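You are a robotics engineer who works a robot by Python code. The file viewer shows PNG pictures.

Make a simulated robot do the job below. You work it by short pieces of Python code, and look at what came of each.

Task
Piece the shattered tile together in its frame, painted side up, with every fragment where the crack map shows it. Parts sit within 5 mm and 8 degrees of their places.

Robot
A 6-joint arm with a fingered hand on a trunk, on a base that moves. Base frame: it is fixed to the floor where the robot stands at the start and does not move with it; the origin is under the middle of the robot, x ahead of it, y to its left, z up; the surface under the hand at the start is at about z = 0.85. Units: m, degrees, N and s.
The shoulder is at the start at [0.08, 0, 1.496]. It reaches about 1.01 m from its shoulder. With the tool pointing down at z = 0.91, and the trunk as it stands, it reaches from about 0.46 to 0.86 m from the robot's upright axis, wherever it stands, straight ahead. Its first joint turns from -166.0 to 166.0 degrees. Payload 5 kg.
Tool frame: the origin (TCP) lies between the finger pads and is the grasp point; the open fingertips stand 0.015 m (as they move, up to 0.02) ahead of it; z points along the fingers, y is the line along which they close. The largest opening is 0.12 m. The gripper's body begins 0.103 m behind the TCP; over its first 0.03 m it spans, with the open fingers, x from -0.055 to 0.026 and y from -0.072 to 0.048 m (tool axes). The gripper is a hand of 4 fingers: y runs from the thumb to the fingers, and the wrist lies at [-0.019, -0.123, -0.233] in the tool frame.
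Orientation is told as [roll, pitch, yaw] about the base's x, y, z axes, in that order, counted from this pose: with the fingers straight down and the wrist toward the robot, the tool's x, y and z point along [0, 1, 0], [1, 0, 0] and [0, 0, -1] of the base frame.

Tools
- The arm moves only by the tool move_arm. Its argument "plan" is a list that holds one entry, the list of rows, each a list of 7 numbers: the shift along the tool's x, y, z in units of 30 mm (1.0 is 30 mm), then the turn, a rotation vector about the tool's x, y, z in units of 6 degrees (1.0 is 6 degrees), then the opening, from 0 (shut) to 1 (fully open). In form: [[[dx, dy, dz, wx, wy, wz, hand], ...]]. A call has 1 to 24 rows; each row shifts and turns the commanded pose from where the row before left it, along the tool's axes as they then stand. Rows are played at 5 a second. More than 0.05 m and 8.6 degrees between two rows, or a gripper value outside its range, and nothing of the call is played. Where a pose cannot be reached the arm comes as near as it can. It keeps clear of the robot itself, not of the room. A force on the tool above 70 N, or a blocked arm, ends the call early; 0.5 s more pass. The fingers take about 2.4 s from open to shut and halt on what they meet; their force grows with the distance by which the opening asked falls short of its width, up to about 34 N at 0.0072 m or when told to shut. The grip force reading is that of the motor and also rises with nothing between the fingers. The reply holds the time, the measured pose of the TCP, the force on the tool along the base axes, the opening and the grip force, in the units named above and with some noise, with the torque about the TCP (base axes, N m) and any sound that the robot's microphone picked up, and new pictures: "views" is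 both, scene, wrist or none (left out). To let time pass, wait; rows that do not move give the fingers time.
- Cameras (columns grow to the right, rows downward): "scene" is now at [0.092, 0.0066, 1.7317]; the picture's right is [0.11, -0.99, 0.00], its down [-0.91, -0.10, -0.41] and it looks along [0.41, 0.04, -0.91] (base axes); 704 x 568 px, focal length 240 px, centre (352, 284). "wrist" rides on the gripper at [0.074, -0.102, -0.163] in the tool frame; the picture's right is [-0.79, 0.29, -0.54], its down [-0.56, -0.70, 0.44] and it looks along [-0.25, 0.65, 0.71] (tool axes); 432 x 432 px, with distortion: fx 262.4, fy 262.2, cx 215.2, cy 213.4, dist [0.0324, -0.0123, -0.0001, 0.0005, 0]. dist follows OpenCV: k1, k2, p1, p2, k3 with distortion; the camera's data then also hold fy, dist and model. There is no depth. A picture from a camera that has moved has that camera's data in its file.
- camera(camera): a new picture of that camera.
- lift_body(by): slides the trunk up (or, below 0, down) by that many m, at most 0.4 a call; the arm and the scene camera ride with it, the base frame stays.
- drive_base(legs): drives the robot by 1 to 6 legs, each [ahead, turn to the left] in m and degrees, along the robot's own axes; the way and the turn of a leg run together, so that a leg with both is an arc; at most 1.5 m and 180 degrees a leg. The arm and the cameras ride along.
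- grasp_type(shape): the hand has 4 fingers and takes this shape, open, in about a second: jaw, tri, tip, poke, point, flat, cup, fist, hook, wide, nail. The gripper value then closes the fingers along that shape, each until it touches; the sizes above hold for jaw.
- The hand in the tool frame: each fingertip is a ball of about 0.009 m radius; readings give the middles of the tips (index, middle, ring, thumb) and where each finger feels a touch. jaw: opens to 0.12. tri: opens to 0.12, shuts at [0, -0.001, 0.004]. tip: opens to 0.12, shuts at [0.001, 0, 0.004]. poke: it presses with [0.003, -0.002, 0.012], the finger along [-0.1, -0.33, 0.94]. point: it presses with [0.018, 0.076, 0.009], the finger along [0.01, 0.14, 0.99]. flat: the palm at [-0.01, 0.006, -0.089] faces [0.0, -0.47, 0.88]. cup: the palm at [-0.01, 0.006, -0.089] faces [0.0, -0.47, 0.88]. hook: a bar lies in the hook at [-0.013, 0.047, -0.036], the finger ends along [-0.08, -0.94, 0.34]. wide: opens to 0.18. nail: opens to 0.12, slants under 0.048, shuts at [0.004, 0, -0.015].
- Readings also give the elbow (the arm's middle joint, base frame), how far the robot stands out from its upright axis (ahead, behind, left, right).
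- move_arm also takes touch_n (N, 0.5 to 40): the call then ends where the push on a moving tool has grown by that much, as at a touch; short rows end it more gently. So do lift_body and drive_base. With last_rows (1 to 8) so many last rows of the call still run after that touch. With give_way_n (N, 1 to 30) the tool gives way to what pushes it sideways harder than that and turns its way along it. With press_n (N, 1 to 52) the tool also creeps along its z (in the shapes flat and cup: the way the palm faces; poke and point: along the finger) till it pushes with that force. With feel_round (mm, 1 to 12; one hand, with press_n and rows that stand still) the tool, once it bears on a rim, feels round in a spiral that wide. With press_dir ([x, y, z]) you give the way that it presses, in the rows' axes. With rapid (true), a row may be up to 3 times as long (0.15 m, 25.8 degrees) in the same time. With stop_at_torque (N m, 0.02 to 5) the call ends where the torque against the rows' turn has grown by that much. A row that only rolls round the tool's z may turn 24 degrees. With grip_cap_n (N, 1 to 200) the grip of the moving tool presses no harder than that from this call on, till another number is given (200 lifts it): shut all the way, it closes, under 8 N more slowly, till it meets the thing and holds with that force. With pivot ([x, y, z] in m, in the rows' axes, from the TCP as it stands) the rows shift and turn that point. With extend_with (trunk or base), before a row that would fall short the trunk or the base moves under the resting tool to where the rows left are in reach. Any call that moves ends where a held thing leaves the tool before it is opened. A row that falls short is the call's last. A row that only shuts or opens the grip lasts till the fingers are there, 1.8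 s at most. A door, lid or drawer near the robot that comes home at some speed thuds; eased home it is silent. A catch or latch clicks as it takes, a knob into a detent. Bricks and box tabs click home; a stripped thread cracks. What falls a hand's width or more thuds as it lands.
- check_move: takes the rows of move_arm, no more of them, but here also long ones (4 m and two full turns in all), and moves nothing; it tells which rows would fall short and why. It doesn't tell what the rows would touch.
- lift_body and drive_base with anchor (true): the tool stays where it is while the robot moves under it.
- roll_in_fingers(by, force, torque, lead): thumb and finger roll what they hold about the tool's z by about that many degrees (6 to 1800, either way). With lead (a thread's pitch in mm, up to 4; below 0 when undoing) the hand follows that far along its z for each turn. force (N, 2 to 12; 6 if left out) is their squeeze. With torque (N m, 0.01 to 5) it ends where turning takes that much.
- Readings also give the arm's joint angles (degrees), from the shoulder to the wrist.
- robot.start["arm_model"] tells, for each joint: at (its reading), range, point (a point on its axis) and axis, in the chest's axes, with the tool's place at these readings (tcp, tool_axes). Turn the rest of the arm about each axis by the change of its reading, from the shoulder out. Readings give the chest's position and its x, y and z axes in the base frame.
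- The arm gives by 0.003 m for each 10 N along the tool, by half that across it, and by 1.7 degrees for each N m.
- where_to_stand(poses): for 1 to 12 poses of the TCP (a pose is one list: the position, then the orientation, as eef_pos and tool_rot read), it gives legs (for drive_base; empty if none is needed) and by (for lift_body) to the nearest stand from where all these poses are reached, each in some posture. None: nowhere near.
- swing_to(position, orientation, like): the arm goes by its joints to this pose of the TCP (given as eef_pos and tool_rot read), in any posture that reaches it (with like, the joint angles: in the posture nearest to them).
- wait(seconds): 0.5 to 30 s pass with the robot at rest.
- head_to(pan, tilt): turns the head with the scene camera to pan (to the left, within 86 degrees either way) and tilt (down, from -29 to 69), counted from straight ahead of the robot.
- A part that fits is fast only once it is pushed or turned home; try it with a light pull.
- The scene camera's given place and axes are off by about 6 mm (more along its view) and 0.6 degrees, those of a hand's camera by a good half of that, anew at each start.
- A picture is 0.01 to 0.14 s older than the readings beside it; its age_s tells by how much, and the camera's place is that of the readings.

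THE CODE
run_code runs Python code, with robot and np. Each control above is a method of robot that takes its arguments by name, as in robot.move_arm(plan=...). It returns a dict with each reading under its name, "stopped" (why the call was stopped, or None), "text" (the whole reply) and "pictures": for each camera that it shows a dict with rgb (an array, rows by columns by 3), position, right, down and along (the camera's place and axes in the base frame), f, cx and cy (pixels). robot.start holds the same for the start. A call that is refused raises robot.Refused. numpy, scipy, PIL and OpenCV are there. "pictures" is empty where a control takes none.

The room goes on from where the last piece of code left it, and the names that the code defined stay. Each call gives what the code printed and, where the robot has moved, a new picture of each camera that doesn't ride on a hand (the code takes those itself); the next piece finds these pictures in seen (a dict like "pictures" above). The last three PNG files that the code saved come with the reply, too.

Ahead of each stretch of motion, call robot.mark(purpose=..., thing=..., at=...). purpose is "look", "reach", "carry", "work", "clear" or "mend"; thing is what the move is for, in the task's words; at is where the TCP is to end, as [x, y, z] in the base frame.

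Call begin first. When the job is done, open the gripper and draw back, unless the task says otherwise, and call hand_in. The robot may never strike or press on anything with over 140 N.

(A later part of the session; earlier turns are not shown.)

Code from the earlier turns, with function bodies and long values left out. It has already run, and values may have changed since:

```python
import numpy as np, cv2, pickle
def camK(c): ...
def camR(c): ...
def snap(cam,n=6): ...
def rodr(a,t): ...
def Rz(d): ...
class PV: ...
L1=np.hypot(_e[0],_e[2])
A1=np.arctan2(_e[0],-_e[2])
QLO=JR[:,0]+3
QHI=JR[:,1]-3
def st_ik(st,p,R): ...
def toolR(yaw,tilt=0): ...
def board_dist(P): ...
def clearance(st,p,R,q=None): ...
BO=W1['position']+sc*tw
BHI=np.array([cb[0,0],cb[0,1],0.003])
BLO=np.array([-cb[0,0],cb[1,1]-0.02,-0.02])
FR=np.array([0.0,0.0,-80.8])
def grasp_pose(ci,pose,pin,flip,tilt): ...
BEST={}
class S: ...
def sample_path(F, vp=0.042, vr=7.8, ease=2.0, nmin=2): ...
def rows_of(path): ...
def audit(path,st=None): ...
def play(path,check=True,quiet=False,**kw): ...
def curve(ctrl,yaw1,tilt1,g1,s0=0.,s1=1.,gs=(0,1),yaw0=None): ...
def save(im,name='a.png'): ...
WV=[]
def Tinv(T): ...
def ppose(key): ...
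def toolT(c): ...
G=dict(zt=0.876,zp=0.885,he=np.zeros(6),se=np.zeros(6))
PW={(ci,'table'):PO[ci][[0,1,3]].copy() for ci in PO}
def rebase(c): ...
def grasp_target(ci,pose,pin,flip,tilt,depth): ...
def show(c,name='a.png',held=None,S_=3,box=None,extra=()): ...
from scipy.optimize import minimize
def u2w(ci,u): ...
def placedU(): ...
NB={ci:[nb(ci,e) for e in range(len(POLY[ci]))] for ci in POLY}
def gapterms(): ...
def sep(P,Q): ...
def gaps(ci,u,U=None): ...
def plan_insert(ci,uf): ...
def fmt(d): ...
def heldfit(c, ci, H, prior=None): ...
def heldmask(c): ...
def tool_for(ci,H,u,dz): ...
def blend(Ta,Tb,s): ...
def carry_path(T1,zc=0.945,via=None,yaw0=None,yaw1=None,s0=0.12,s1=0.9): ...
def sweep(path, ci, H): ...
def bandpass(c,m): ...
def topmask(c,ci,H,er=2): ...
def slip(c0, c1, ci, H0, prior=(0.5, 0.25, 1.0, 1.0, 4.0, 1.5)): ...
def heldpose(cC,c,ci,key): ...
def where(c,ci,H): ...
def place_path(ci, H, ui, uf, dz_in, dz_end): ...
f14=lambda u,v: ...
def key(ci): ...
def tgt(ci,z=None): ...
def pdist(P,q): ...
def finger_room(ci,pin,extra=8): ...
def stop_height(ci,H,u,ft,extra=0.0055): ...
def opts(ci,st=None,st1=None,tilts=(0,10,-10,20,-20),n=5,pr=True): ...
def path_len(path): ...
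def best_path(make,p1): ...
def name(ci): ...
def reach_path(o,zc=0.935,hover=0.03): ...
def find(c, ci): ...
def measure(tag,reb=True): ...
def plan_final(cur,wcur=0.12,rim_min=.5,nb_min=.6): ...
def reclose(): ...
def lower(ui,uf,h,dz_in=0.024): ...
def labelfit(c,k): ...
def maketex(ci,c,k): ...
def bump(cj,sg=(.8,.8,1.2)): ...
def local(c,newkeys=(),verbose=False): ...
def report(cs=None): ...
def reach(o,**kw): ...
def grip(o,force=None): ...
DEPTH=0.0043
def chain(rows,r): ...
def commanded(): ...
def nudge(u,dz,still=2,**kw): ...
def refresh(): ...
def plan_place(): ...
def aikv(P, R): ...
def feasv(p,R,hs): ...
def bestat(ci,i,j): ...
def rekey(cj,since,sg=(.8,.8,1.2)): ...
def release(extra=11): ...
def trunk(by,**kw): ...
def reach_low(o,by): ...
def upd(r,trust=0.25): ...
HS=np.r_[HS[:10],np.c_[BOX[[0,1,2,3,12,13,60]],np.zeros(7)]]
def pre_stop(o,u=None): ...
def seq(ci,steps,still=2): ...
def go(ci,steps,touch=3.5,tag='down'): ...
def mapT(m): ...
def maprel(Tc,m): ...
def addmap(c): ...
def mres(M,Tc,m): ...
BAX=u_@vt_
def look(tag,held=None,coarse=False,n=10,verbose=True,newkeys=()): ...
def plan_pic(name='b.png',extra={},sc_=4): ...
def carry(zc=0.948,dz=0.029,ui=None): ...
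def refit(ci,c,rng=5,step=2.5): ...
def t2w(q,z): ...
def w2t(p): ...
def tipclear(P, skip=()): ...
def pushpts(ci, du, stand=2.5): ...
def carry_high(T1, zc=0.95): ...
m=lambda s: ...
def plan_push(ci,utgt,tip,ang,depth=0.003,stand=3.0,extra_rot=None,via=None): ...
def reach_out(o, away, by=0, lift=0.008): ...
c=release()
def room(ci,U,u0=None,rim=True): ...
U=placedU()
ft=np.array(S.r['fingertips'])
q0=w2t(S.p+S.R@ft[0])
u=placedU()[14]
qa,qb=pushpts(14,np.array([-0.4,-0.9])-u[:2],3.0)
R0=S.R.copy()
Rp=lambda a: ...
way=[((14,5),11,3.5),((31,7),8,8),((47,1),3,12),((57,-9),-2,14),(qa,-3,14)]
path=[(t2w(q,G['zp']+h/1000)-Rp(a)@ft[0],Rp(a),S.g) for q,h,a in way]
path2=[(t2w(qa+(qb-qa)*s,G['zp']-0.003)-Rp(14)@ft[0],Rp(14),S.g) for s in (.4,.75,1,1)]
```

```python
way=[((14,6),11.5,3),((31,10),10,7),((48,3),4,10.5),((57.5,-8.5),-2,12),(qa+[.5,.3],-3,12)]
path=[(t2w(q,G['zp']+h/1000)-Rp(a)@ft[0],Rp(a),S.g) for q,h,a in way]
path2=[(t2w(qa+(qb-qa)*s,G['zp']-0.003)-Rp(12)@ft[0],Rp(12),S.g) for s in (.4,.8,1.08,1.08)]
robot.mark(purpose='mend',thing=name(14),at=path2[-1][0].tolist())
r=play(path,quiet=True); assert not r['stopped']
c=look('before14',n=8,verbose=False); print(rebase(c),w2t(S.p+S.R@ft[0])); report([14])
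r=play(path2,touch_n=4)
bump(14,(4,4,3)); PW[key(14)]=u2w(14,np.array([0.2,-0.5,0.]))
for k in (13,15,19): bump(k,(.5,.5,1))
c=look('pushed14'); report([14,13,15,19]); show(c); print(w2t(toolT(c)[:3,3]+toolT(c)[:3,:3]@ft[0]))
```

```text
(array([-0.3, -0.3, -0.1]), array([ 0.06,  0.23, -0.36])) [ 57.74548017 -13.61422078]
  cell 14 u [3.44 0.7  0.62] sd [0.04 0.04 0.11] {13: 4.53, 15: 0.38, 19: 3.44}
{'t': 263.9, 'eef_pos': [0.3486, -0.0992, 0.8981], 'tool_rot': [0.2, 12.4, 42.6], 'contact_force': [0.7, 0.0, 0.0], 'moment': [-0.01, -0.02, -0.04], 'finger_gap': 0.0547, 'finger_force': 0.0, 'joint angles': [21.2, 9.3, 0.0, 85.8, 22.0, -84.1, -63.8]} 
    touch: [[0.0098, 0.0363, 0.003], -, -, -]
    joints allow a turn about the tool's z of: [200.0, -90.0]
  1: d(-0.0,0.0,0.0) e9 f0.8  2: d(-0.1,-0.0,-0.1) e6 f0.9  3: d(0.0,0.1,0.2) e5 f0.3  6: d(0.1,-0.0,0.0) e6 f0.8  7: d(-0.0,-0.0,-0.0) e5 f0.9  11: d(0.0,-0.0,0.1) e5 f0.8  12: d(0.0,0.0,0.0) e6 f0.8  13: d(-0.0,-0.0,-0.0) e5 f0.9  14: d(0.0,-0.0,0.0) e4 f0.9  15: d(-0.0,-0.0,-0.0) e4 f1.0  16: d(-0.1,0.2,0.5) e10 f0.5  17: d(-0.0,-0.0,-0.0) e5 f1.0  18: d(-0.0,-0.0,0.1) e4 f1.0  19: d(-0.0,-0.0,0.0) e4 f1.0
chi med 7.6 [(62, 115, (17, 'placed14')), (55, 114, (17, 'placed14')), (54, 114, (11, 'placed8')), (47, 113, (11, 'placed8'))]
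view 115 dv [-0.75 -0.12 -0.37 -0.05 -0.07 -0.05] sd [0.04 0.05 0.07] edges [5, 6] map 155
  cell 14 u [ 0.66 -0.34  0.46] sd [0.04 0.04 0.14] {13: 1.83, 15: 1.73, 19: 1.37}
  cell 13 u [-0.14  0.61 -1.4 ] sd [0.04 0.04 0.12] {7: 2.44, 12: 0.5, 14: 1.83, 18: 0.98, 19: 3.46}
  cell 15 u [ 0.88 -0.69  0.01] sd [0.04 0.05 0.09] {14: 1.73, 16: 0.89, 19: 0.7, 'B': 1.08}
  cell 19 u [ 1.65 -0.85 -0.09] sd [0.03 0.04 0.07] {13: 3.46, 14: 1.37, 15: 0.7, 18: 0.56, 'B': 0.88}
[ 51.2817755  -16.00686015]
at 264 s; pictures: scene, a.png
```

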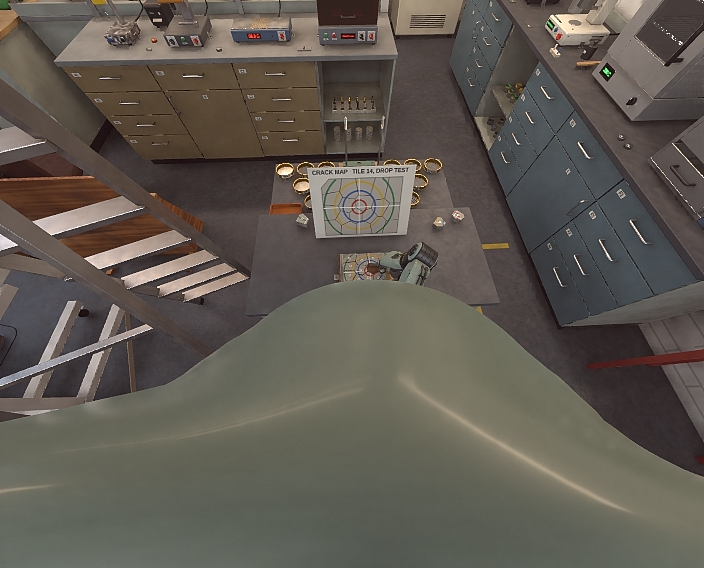

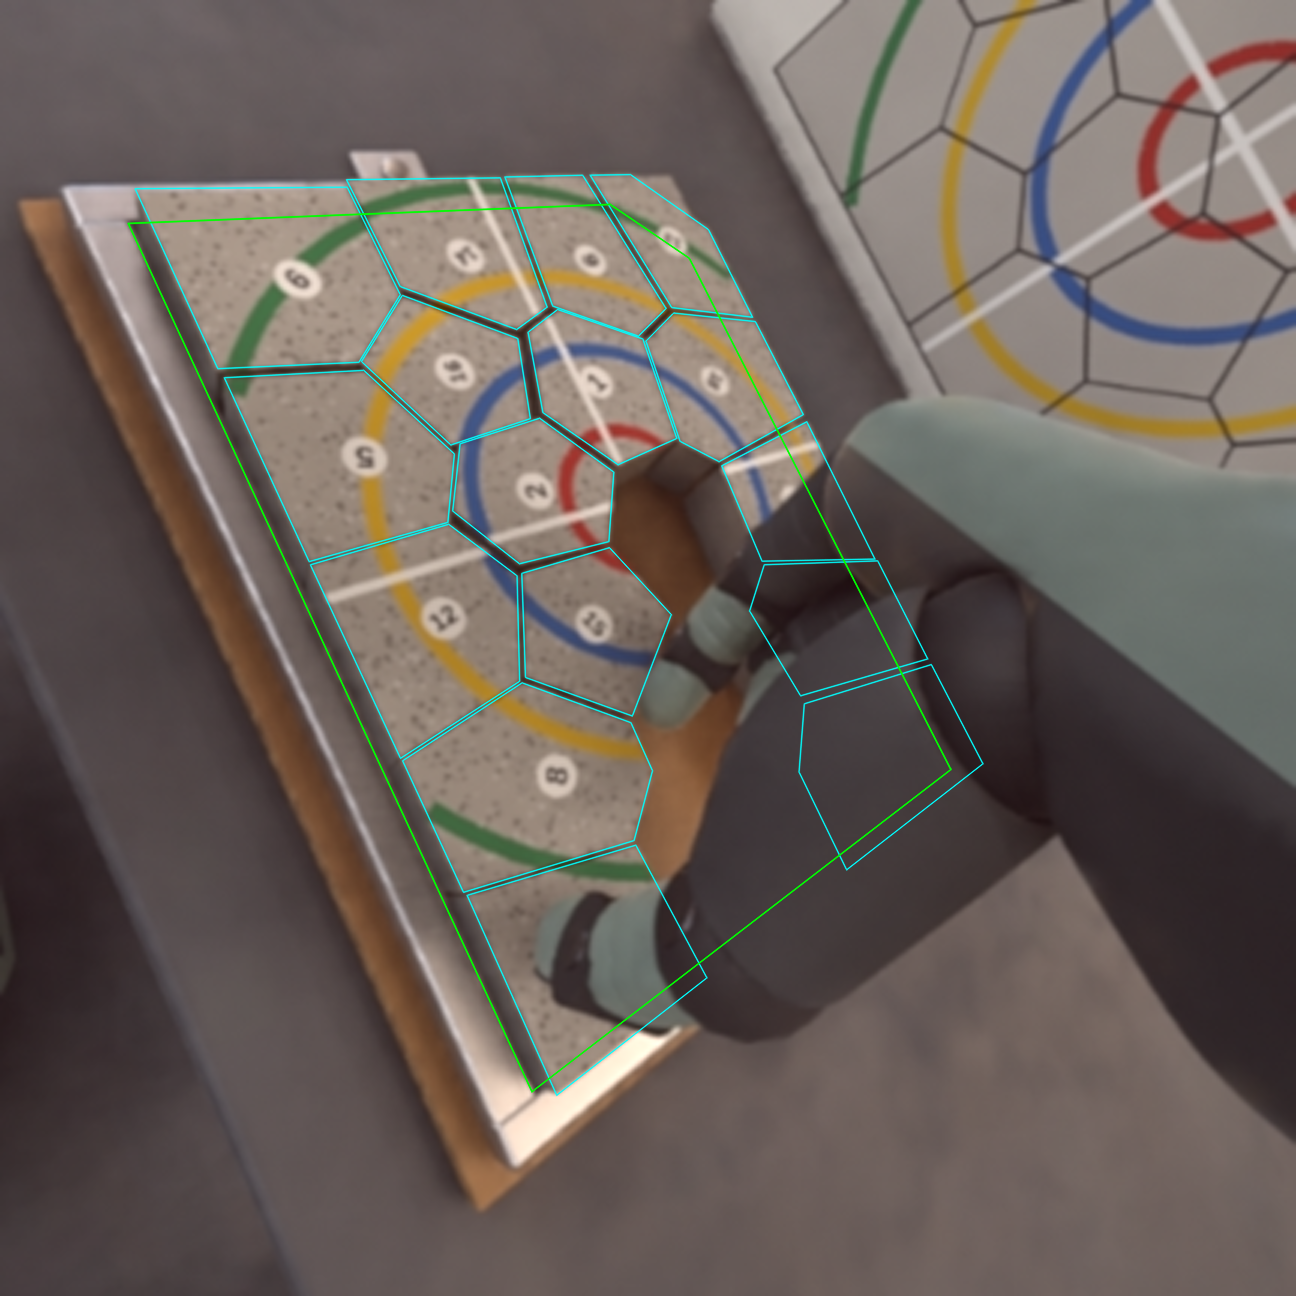

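```python
print(S.r['stands out'],S.r['robot x, y, heading'],S.r['chest position'])
XG=np.round(np.r_[-0.1853,np.arange(-0.12,0.031,0.015)],4); ZG=np.round(np.r_[0.06,0.045,0.03,0,-0.03,-0.045,-0.06,-0.075,-0.09,-0.12,-0.15,-0.18,-0.21,-0.24],3)
STS=[(x,z) for x in XG for z in ZG]; SP=np.array([[x,0,1.496+z] for x,z in STS])
def marg(p,R,hs):
    if (board_dist(HS[:,:3]@R.T+p)-HS[:,3]).min()<0.008: return np.full(len(SP),-9.)
    m=np.full(len(SP),99.)
    for h in hs:
        q=aikv(p+[0,0,h]-SP,R); m=np.minimum(m,np.nan_to_num(np.minimum(q-QLO,QHI-q).min(1),nan=-9))
    a1=np.radians(q[:,1])+A1; m[np.nan_to_num(SP[:,2]-L1*np.cos(a1))<0.99]=-9
    return m
OP={}
for ci in (10,9,8):
    OP[ci]=[]
    for pin in BEST[ci]:
        for flip in (0,1):
            p0,y0=grasp_pose(ci,ppose(key(ci)),pin,flip,0); p1,y1=grasp_pose(ci,tgt(ci),pin,flip,0)
            for tl in (0,5,-5,10,-10,15,-15,20,-20):
                a=marg(p0,toolR(y0,tl),(0,0.04)); b=marg(p1,toolR(y1,tl),(0,0.04) if ci==10 else (0.012,0.04))
                if a.max()>0.5 and b.max()>0.5: OP[ci].append(dict(pin=pin,flip=flip,tilt=tl,a=a,b=b,y0=y0,y1=y1,cost=pin['cost']+(tl/14)**2))
    print(ci,len(OP[ci]))
A_=np.array(STS); dx=np.abs(A_[:,None,0]-A_[None,:,0]); dz=np.abs(A_[:,None,1]-A_[None,:,1]); MV=(dx>1e-4)*2.5+dx*10+(dz>1e-4)*1.0+dz*10
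cur=MV[STS.index((-0.1853,0.06))].copy(); hist=[]; pen=lambda m:np.where(m>0.5,0.6*np.maximum(0,1-m/4),1e3)
first=True
for ci in (10,9,8):
    if not first: t=cur[:,None]+MV; frm=t.argmin(0); cur=t.min(0)
    else: frm=None; first=False
    best=np.full(len(STS),1e9); arg=[None]*len(STS)
    for o_ in OP[ci]:
        t=(cur+pen(o_['a']))[:,None]+MV+pen(o_['b'])[None]+o_['cost']*1.0; v=t.min(0); i=t.argmin(0)
        for j in np.where(v<best)[0]: best[j]=v[j]; arg[j]=(o_,i[j])
    hist.append((ci,frm,arg)); cur=best
j=cur.argmin(); print(cur[j]); PLAN={}
for ci,frm,arg in hist[::-1]:
    o_,i=arg[j]; PLAN[ci]=(o_,STS[i],STS[j]); print(ci,'pick',STS[i],'place',STS[j],[NB[ci][e] for e in o_['pin']['e']],'dev%.0f off%.0f mg%.0f w%.0f tilt%d yaw %d>%d m %.1f %.1f'%(o_['pin']['dev'],o_['pin']['off'],o_['pin']['mg'],o_['pin']['w'],o_['tilt'],o_['y0'],o_['y1'],o_['a'][i],o_['b'][j]))
    if frm is not None: j=frm[i]
```

```text
[0.618, 0.296, 0.338, 0.338] [-0.1828, -0.0004, -0.2] [-0.1842, 0.0004, 1.5566]
10 3
9 49
8 91
19.812184521126674
8 pick (np.float64(0.0), np.float64(-0.075)) place (np.float64(0.0), np.float64(-0.075)) [14, 3] dev12 off-2 mg8 w46 tilt15 yaw -22>17 m 9.1 0.7
9 pick (np.float64(0.0), np.float64(-0.18)) place (np.float64(0.0), np.float64(0.06)) [10, 8] dev4 off0 mg12 w46 tilt0 yaw 64>-103 m 5.6 3.1
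10 pick (np.float64(0.0), np.float64(0.06)) place (np.float64(0.0), np.float64(0.06)) [0, 9] dev13 off0 mg17 w45 tilt-10 yaw -27>86 m 4.7 0.9
at 264 s; pictures: none, as the robot has not moved
```

```python
for x in (-0.02,-0.01,0.0,0.01,0.02):
    print('x',x); opts(10,st=(x,0,0,0.064),tilts=(-4,-6,-8,-10,-12,-14,-17),n=3)
    opts(9,st=(x,0,0,-0.18),st1=(x,0,0,0.06),tilts=(0,-5,5),n=1)
    for z in (-0.06,-0.075): opts(8,st=(x,0,0,z),tilts=(0,5,10,15,20,-5,-10),n=1)
```

```text
x -0.02
9 0 c0.6 nb[10, 8] dev4 off0 mg12 w46 tl-5 64>-103 m10,1 board0.098 room0.048
8 0 c2.7 nb[14, 3] dev12 off-2 mg8 w46 tl10 -22>17 m0,1 board0.121 room0.037
x -0.01
9 0 c0.6 nb[10, 8] dev4 off0 mg12 w46 tl-5 64>-103 m12,1 board0.098 room0.048
8 0 c3.4 nb[14, 3] dev16 off-1 mg9 w47 tl10 -18>21 m2,1 board0.120 room0.039
x 0.0
10 0 c2.6 nb[0, 9] dev13 off0 mg17 w45 tl-10 -27>86 m1,2 board0.009 room0.580
9 0 c0.1 nb[10, 8] dev4 off0 mg12 w46 tl0 64>-103 m6,4 board0.101 room0.048
8 0 c3.3 nb[14, 3] dev12 off-2 mg8 w46 tl15 -22>17 m9,0 board0.119 room0.037
x 0.01
10 0 c2.5 nb[0, 9] dev13 off0 mg17 w45 tl-10 -27>86 m9,2 board0.009 room0.580
9 0 c0.1 nb[10, 8] dev4 off0 mg12 w46 tl0 64>-103 m8,4 board0.101 room0.048
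8 0 c4.1 nb[14, 3] dev12 off-2 mg8 w46 tl20 -22>17 m7,1 board0.118 room0.037
x 0.02
10 0 c2.6 nb[0, 9] dev13 off0 mg17 w45 tl-10 -27>86 m14,1 board0.009 room0.580
10 1 c2.7 nb[0, 9] dev13 off0 mg17 w45 tl-12 -27>86 m8,2 board0.013 room0.580
9 0 c0.1 nb[10, 8] dev4 off0 mg12 w46 tl0 64>-103 m6,4 board0.101 room0.048
8 0 c4.9 nb[14, 3] dev16 off-1 mg9 w47 tl20 -18>21 m4,1 board0.116 room0.039
at 264 s; pictures: none, as the robot has not moved
```

```python
def boardlines():
    C=np.array([[x,y,z] for z in (BHI[2],BLO[2]) for x,y in ((BLO[0],BLO[1]),(BHI[0],BLO[1]),(BHI[0],BHI[1]),(BLO[0],BHI[1]))])@BAX.T+BO
    return [(C[:4],(255,0,0)),(C[4:],(255,128,0))]
print(np.round(boardlines()[0][0],3))
for vid,box,nm in ((89,(150,0,350,160),'a.png'),(82,(60,0,260,160),'b.png'),(91,(160,0,360,160),'c.png')):
    c=WV[vid]; print(vid,c['tag']); show(c,nm,S_=5,box=box,extra=boardlines())
```

```text
[[ 0.531  0.248  0.844]
 [ 0.597 -0.165  0.843]
 [ 0.731 -0.145  1.128]
 [ 0.665  0.269  1.129]]
89 hover7
82 hover12
91 closed7
at 264 s; pictures: a.png, b.png, c.png
```

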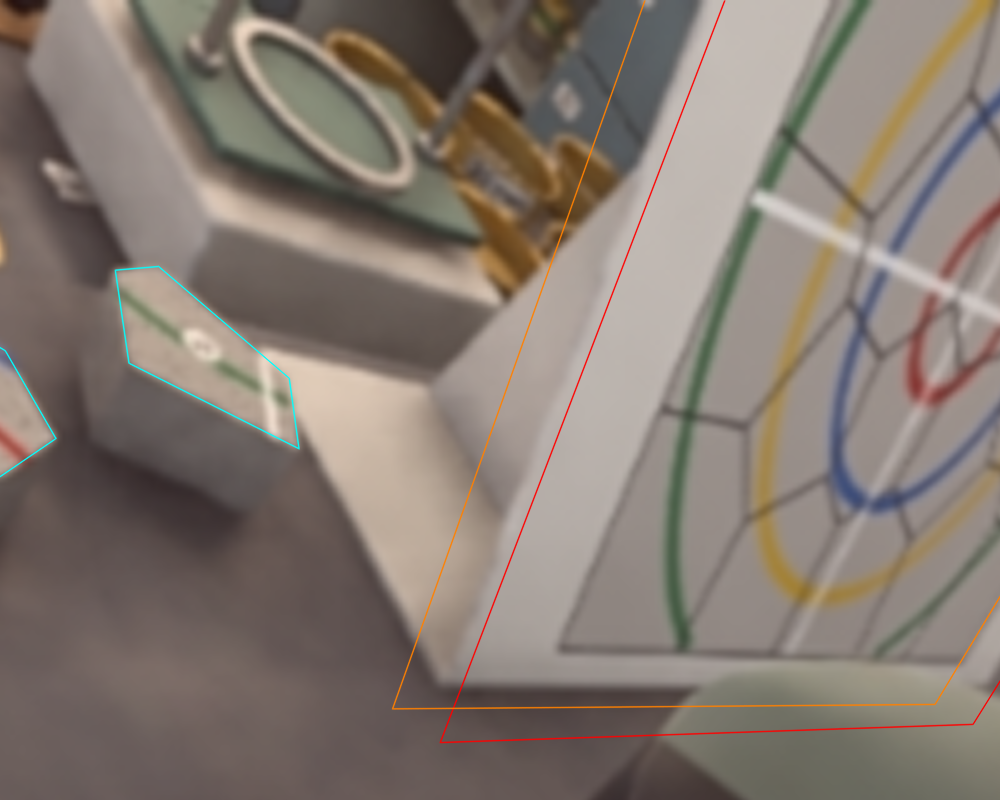

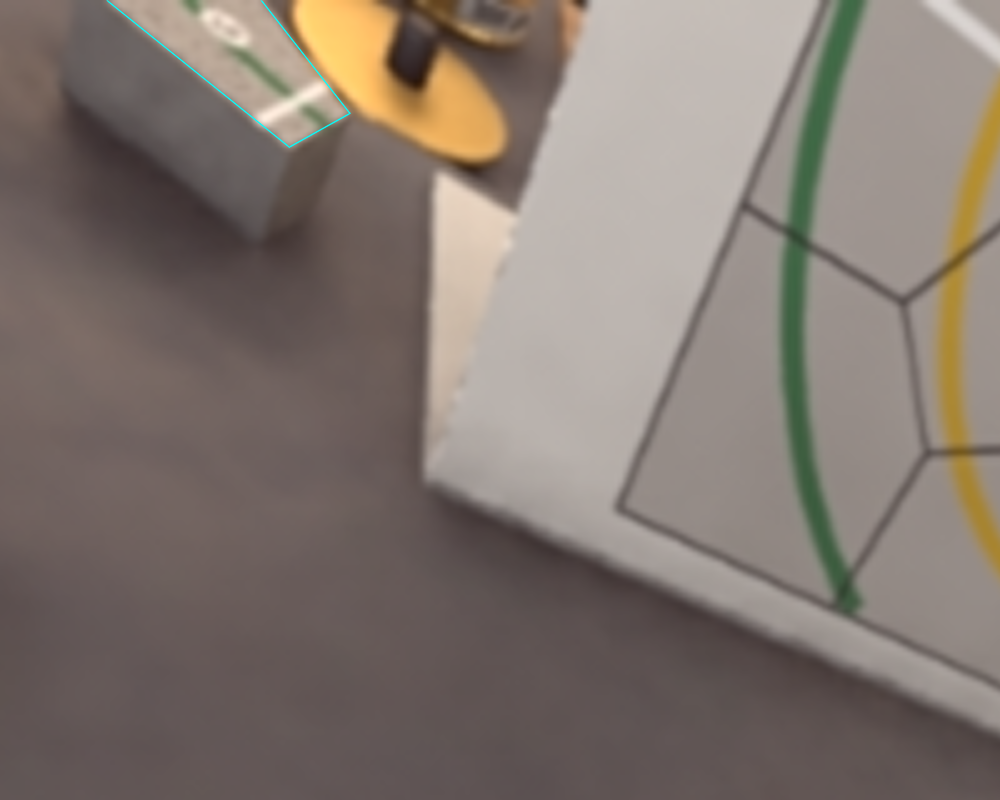

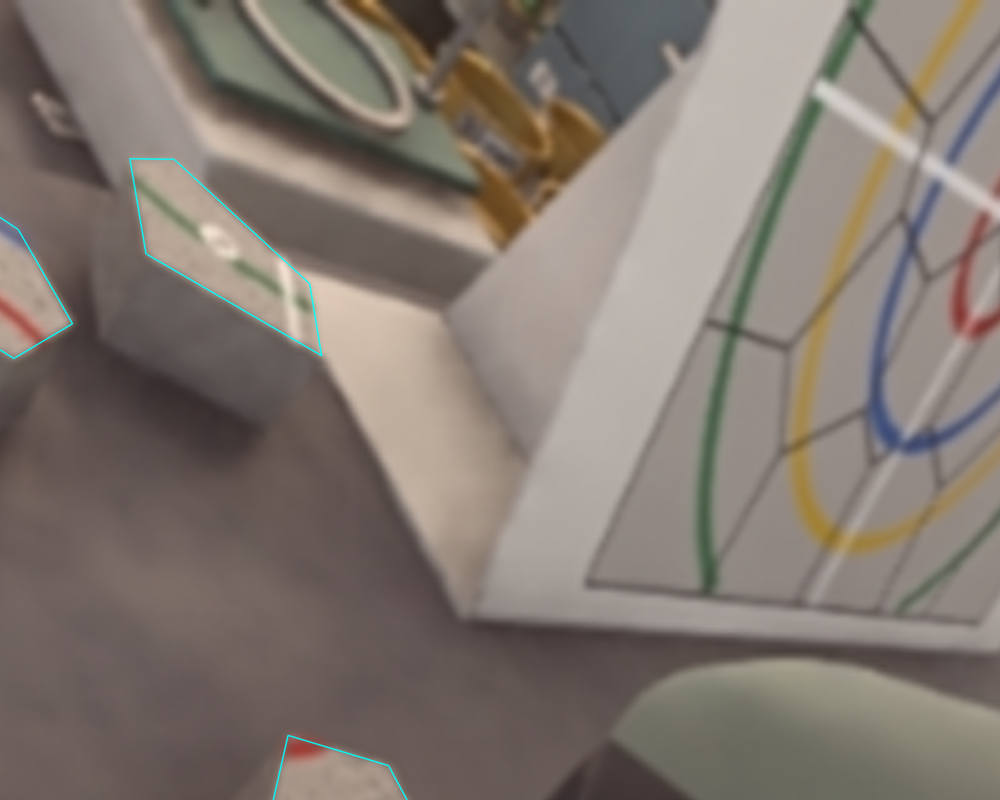

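```python
c=WV[89]
def bp(c,uv,z):
    n=cv2.undistortPoints(np.array(uv,float).reshape(-1,1,2),camK(c),c['dist']).reshape(-1,2); D=np.c_[n,np.ones(len(n))]@camR(c); return c['position']+D*((z-c['position'][2])/D[:,2])[:,None]
P=bp(c,[(202,69),(235.5,76.5),(237.5,136.5),(250,103)],0.857); print(np.round(P,3),np.round((P-BO)@BAX,3))
o=opts(10,st=(0.01,0,0,0.064),tilts=(-10,-12),n=3)[0]
for pose in (ppose(key(10)),tgt(10)):
    p,y=grasp_pose(10,pose,o['pin'],o['flip'],0); R=toolR(y,o['tilt']); C=HS[:,:3]@R.T+p
    print(np.round(p,3),round(y)); print(np.round(board_dist(C)-HS[:,3],3)); print(np.round((C-BO)@BAX,3).tolist(),np.round(st_ik((0.01,0,0,0.064),p,R),1))
print(pre_stop(o))
```

```text
[[0.677 0.272 0.857]
 [0.691 0.19  0.857]
 [0.541 0.255 0.857]
 [0.629 0.183 0.857]] [[-0.209 -0.077 -0.125]
 [-0.126 -0.077 -0.126]
 [-0.214 -0.136 -0.002]
 [-0.13  -0.104 -0.069]]
10 0 c2.5 nb[0, 9] dev13 off0 mg17 w45 tl-10 -27>86 m9,2 board0.009 room0.580
[0.628 0.323 0.878] -27
[0.074 0.076 0.027 0.069 0.009 0.049 0.076 0.092 0.17  0.158 0.081 0.089
 0.061 0.068 0.091 0.098 0.102]
[[-0.294, -0.071, -0.044], [-0.247, -0.043, -0.102], [-0.241, -0.007, -0.08], [-0.303, -0.035, -0.027], [-0.279, 0.032, -0.024], [-0.311, 0.051, 0.028], [-0.333, 0.069, 0.06], [-0.359, 0.098, 0.098], [-0.41, 0.048, 0.003], [-0.386, 0.071, 0.031], [-0.281, -0.009, 0.04], [-0.286, 0.019, 0.05], [-0.267, -0.001, 0.022], [-0.272, 0.027, 0.032], [-0.298, -0.007, 0.027], [-0.302, 0.021, 0.037], [-0.29, 0.036, 0.066]] [-42.2  39.7  28.9 -41.1 -68.7  81.6]
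[ 0.381 -0.122  0.888] 86
[0.215 0.197 0.181 0.225 0.205 0.24  0.259 0.267 0.349 0.348 0.237 0.254
 0.232 0.249 0.253 0.27  0.264]
[[0.17, -0.189, 0.229], [0.092, -0.181, 0.212], [0.094, -0.14, 0.224], [0.173, -0.156, 0.253], [0.14, -0.095, 0.268], [0.188, -0.065, 0.298], [0.216, -0.044, 0.322], [0.246, -0.012, 0.353], [0.208, -0.12, 0.382], [0.213, -0.078, 0.371], [0.21, -0.092, 0.24], [0.209, -0.068, 0.257], [0.187, -0.09, 0.235], [0.185, -0.066, 0.252], [0.206, -0.104, 0.256], [0.204, -0.079, 0.273], [0.217, -0.048, 0.267]] [  42.9   -3.1   94.4   35.4 -106.8 -126.6]
(np.float64(0.0011075961234936482), 'rim')
at 264 s; pictures: none, as the robot has not moved
```

```python
o=opts(10,st=(0.006,0,0,0.06),tilts=(-10,),n=1)[0]; pg,yg=grasp_target(10,ppose(key(10)),o['pin'],o['flip'],o['tilt'],DEPTH)
DR=0.191; p1=pg+[-DR-0.02,0.025,0.06]; p0=S.p.copy(); first=(p0+np.r_[Rz(FR[2])[:2,:2]@np.array([3.5,2.5])/1000,0.008],S.R.copy(),S.g)
S.p=first[0].copy()
def make(via,s0,s1):
    ctrl=[np.r_[S.p[:2],0.945],np.r_[S.p[:2],0.955]]+([np.r_[via[0],0.955]] if via else [])+[p1+[0,-0.05,0.008],p1]
    return sample_path(curve(ctrl,yg,o['tilt'],(o['pin']['w']+15)/120,s0+.08,1.0,gs=(.3,.8)),vp=lambda s:0.018+0.026*min(1,s/.2))
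path,a=best_path(make,p1); S.p=p0; path=[first]+path; print(audit(path),np.round(p1,3))
for d_ in (0,.05,.1,.15,.19,.2): print(d_,np.round(clearance((S.base[0]+d_,0,0,0.06),p1+[d_,0,0],path[-1][1]),3))
for p,R,g in path[:5]: print(np.round(p,3),[round(((p+R@ft[i])[2]-G['zp'])*1000,1) for i in (0,3)],fmt(tipclear(p+R@ft[0])),fmt(tipclear(p+R@ft[3])))
```

```text
10 0 c2.5 nb[0, 9] dev13 off0 mg17 w45 tl-10 -27>86 m9,1 board0.009 room0.580
path {'n': 14, 'margin': 17.7, 'board': 0.095, 'elbow': 0.187, 'dq': 13} bow 0.06 s0 0.1
{'n': 15, 'margin': 17.7, 'board': 0.095, 'elbow': 0.187, 'dq': 13} [0.418 0.348 0.939]
0 [0.115 0.279]
0.05 [0.076 0.279]
0.1 [0.043 0.279]
0.15 [0.026 0.279]
0.19 [0.023 0.279]
0.2 [0.025 0.279]
[ 0.352 -0.102  0.905] [np.float64(5.2), np.float64(23.1)] {14: 3.82} {}
[ 0.352 -0.102  0.912] [np.float64(12.5), np.float64(29.7)] {} {}
[ 0.356 -0.09   0.933] [np.float64(34.2), np.float64(49.2)] {} {}
[ 0.365 -0.061  0.942] [np.float64(44.5), np.float64(57.8)] {} {}
[ 0.376 -0.023  0.947] [np.float64(49.8), np.float64(61.6)] {} {}
at 264 s; pictures: none, as the robot has not moved
```

```python
p1=pg+[-DR-0.02,0.04,0.06]; S.p=first[0].copy(); path,a=best_path(make,p1); S.p=p0; path=[first]+path
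robot.mark(purpose='reach',thing=name(10),at=pg.tolist()); r=play(path,quiet=True); assert not r['stopped']
sc0=robot.camera(camera='scene')['pictures']['scene']['position']; print(sc0)
r=robot.drive_base(legs=[[DR,0]]); print(r['text']); sc1=r['pictures']['scene']['position']; print(sc1,np.array(sc1)-sc0)
```

```text
path {'n': 15, 'margin': 14.8, 'board': 0.104, 'elbow': 0.184, 'dq': 14} bow 0 s0 0.1
[-0.0937  0.0068  1.7912]
t: 269.6
eef_pos: [0.6078, 0.3612, 0.9403]
tool_rot: [-10.1, 0.0, -27.1]
contact_force: [-0.3, -0.5, -0.5]
moment: [-0.02, 0.01, -0.02]
finger_gap: 0.0596
finger_force: 0.1
shape: tip
fingertips: [[-0.0002, 0.0393, 0.0049], [-0.012, -0.0041, -0.0567], [-0.034, -0.0072, -0.0664], [-0.0004, -0.0399, 0.0029]]
joint angles: [-45.8, 36.8, 0.0, 46.2, -38.5, -82.0, 74.8]
elbow: [0.2771, 0.1991, 1.2514]
trunk travel left (down, up): [-0.835, 0.005]
robot x, y, heading: [0.0039, 0.0033, 0.3]
stands out: [0.671, 0.296, 0.526, 0.338]
chest position: [0.0074, 0.001, 1.5563]
chest axes: [[1.0, 0.0006, -0.0015], [-0.0006, 1.0, -0.0002], [0.0015, 0.0002, 1.0]]
head pan, tilt: [6.2, 65.7]
stops so far: 1
[0.0987 0.0073 1.7911] [ 1.924e-01  5.000e-04 -1.000e-04]
at 270 s; pictures: scene
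```

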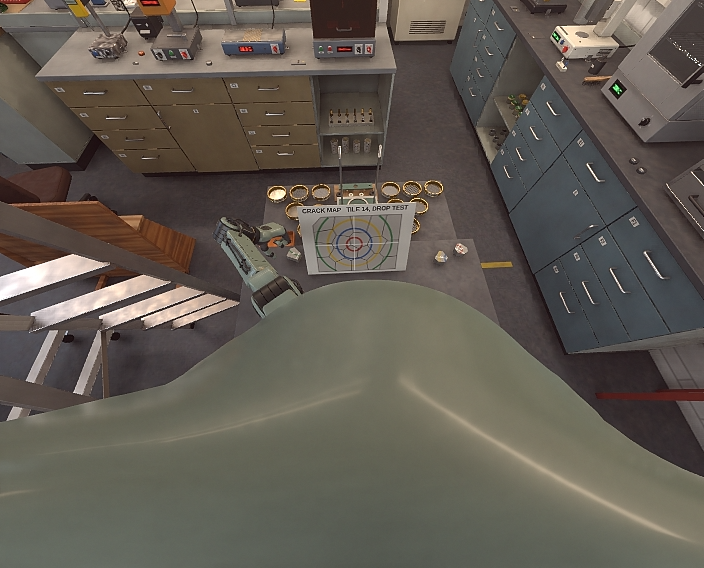

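```python
S.base=(0.0071,0.0005,0.0); upd(r,1); print(S.st,np.round(st_ik(S.st,S.p,S.R),1),S.q)
c=look('near10',newkeys=[key(10)],n=12); print(rebase(c),find(c,10))
o=opts(10,tilts=(-10,),n=1)[0]; pg,yg=grasp_target(10,ppose(key(10)),o['pin'],o['flip'],o['tilt'],DEPTH); ph=pg+[0,0,0.03]
path=sample_path(curve([ph+[0,0.004,0.02],ph],yg,o['tilt'],S.g),vp=0.02,ease=1.5); print(audit(path))
robot.mark(purpose='reach',thing=name(10),at=pg.tolist()); r=play(path+[path[-1]]); assert not r['stopped']
c=look('hover10',newkeys=[key(10)],n=20); print('rebase',rebase(c),find(c,10)); show(c)
s_=snap('scene',8); save(np.clip(cv2.resize(s_['f32'][190:330,200:360],None,fx=6,fy=6,interpolation=cv2.INTER_CUBIC)*1.2,0,255).astype(np.uint8),'b.png')
```

```text
(0.0071, 0.0005, 0.0, 0.060000000000000005) [-46.   36.5  46.7 -38.5 -82.3  74.7] [-45.8  36.8  46.2 -38.5 -82.   74.8]
  1: d(0.1,-0.3,1.3) e4 f0.4  2: d(0.1,-0.4,0.3) e8 f0.5  3: d(-0.2,0.2,0.1) e8 f0.8  4: d(0.1,-0.7,0.2) e11 f0.7  5: d(0.1,0.1,-0.1) e8 f0.7  10: d(-0.0,-0.0,0.0) e4 f1.3
chi med 9.2 [(61, 115, (17, 'placed14')), (55, 114, (11, 'placed8')), (54, 114, (17, 'placed14')), (48, 113, (11, 'placed8'))]
view 116 dv [ 0.48 -0.26  0.4  -0.2   0.07  0.05] sd [0.38 0.33 0.34] edges [7] map 0
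(array([-0.2, -0.2, -0.9]), array([-0.02, -0.15, -0.04])) True
10 0 c2.5 nb[0, 9] dev13 off0 mg17 w45 tl-10 -27>86 m10,1 board0.009 room0.580
{'n': 5, 'margin': 22.3, 'board': 0.009, 'elbow': 0.282, 'dq': 2}
{'t': 271.1, 'eef_pos': [0.6287, 0.3226, 0.9099], 'tool_rot': [-10.1, 0.0, -27.1], 'contact_force': [0.7, -0.2, 1.1], 'moment': [0.01, 0.01, 0.03], 'finger_gap': 0.0596, 'finger_force': 0.0, 'joint angles': [-41.8, 36.2, 0.0, 42.0, -39.1, -75.8, 74.7]} 
    joints allow a turn about the tool's z of: [10.0, -120.0]
  3: d(-0.0,-0.1,-0.1) e5 f0.4  4:BAD d(0.3,-0.4,0.1) e13 f0.4  5: d(0.2,-1.3,0.5) e8 f0.4  10: d(-0.0,-0.0,0.0) e4 f1.1
chi med 8.2 [(61, 115, (17, 'placed14')), (55, 114, (11, 'placed8')), (54, 114, (17, 'placed14')), (48, 113, (11, 'placed8'))]
view 117 dv [ 0.25 -0.31  0.17  0.04  0.09  0.06] sd [0.29 0.29 0.27] edges [7] map 0
rebase (array([-1.1, -0.2,  0.5]), array([0.05, 0.03, 0.11])) True
at 271 s; pictures: scene, a.png, b.png
```

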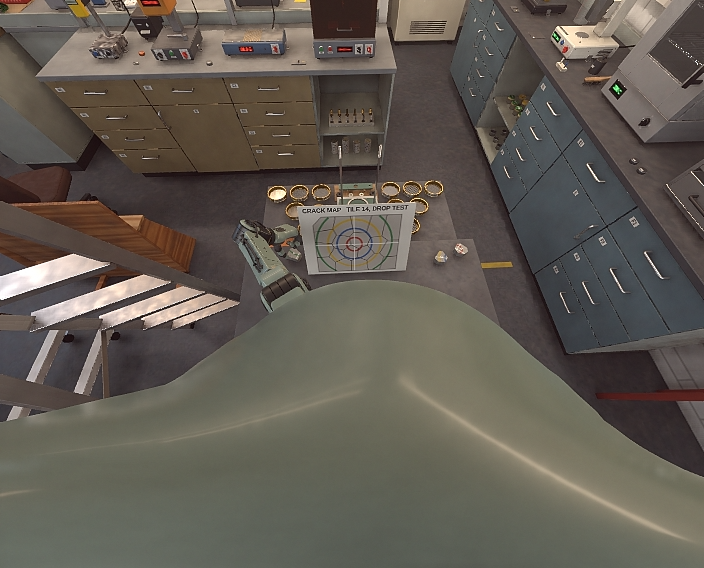

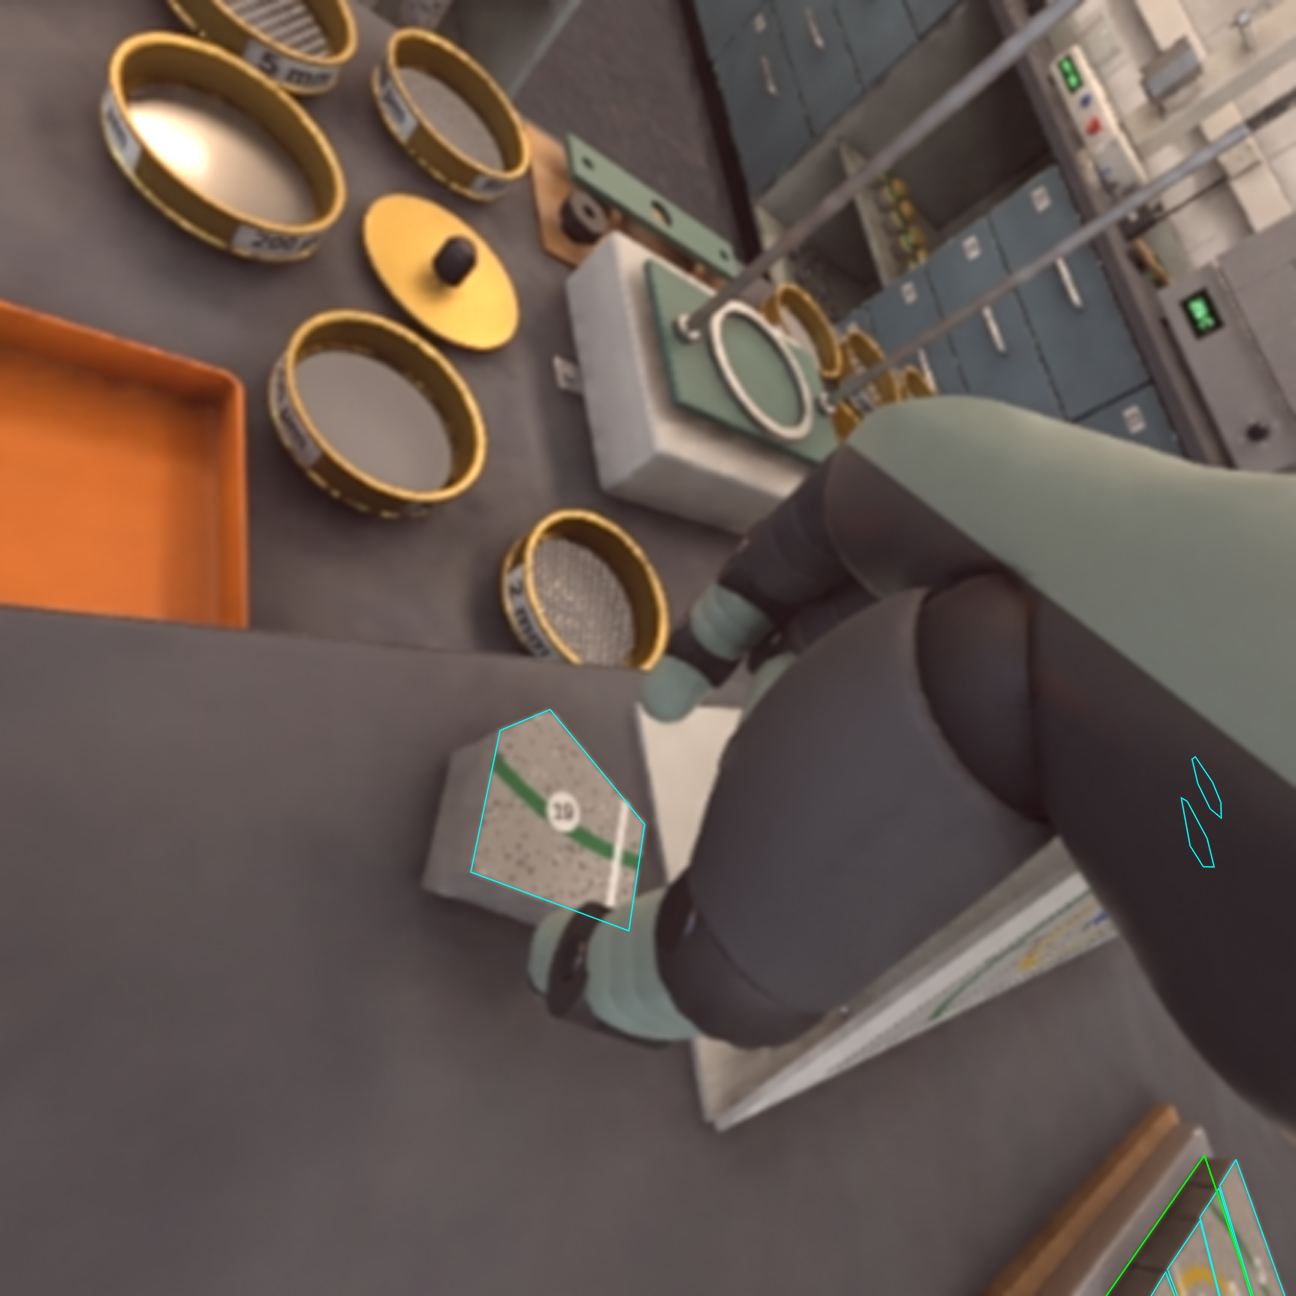

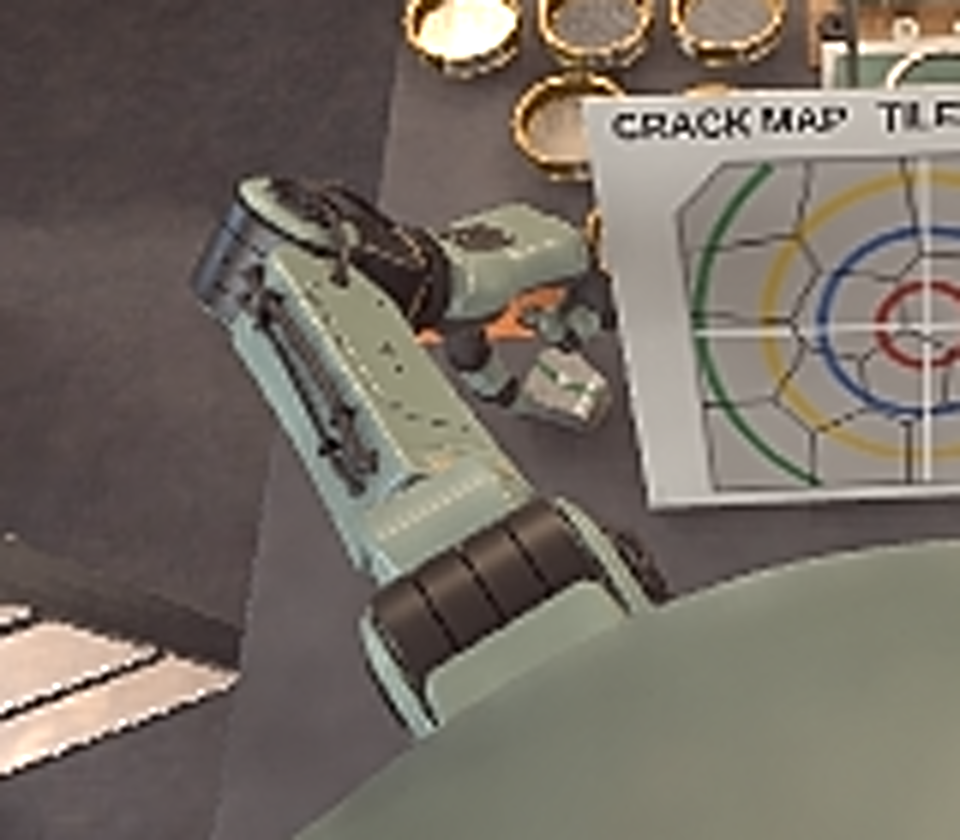

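```python
c=grip(o,force=14); show(c,held=S.H)
ft=np.array(S.r['fingertips']); Hi=Tinv(S.H); dep=[(Hi@np.r_[f,1])[2]*1000 for f in (ft[0],ft[3])]; print('tip depth',np.round(dep,1))
ui,uf,h=plan_place(); print(room(10,placedU(),rim=False))
```

```text
texture 1.07
grasp error mm [ 1.1 -0.2 -0.5]
{'t': 274.1, 'eef_pos': [0.6302, 0.3223, 0.8779], 'tool_rot': [-10.2, 0.1, -27.6], 'contact_force': [-0.3, 0.0, -0.1], 'moment': [-0.04, 0.0, 0.02], 'finger_gap': 0.0417, 'finger_force': 13.4, 'joint angles': [-41.7, 41.8, 0.0, 25.6, -41.4, -67.9, 82.3]} 
    mean force: [-0.11, 0.11, 0.08]
    touch: [[0.0017, 0.0216, 0.0041], -, -, [0.0017, -0.0256, 0.0028]]
    joints allow a turn about the tool's z of: [0.0, -110.0]
closure {'d': array([-0.78,  0.5 , -0.02, -0.03,  0.  ,  0.  ]), 'sd': array([0.03, 0.05, 0.05, 0.11, 0.02, 0.02]), 'e': 3.2, 'frac': np.float64(0.83)} w 45.0 top z in tool -0.9
tip depth [-6.  -4.4]
final [ 1.06 -0.6   0.01] {5: 2.91, 15: 1.65, 16: 1.14, 'R': 0.62} later gaps [1.38 2.02] | insert [-0.1  0.6 -0. ] {5: 1.73, 15: 1.64, 16: 2.42, 'R': 1.79} | stop 0.0026 rim
(array([ 1.24,  0.22, -0.46]), {5: 2.1, 15: 2.29, 16: 2.11, 'R': 0.21})
at 274 s; pictures: scene, a.png
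```

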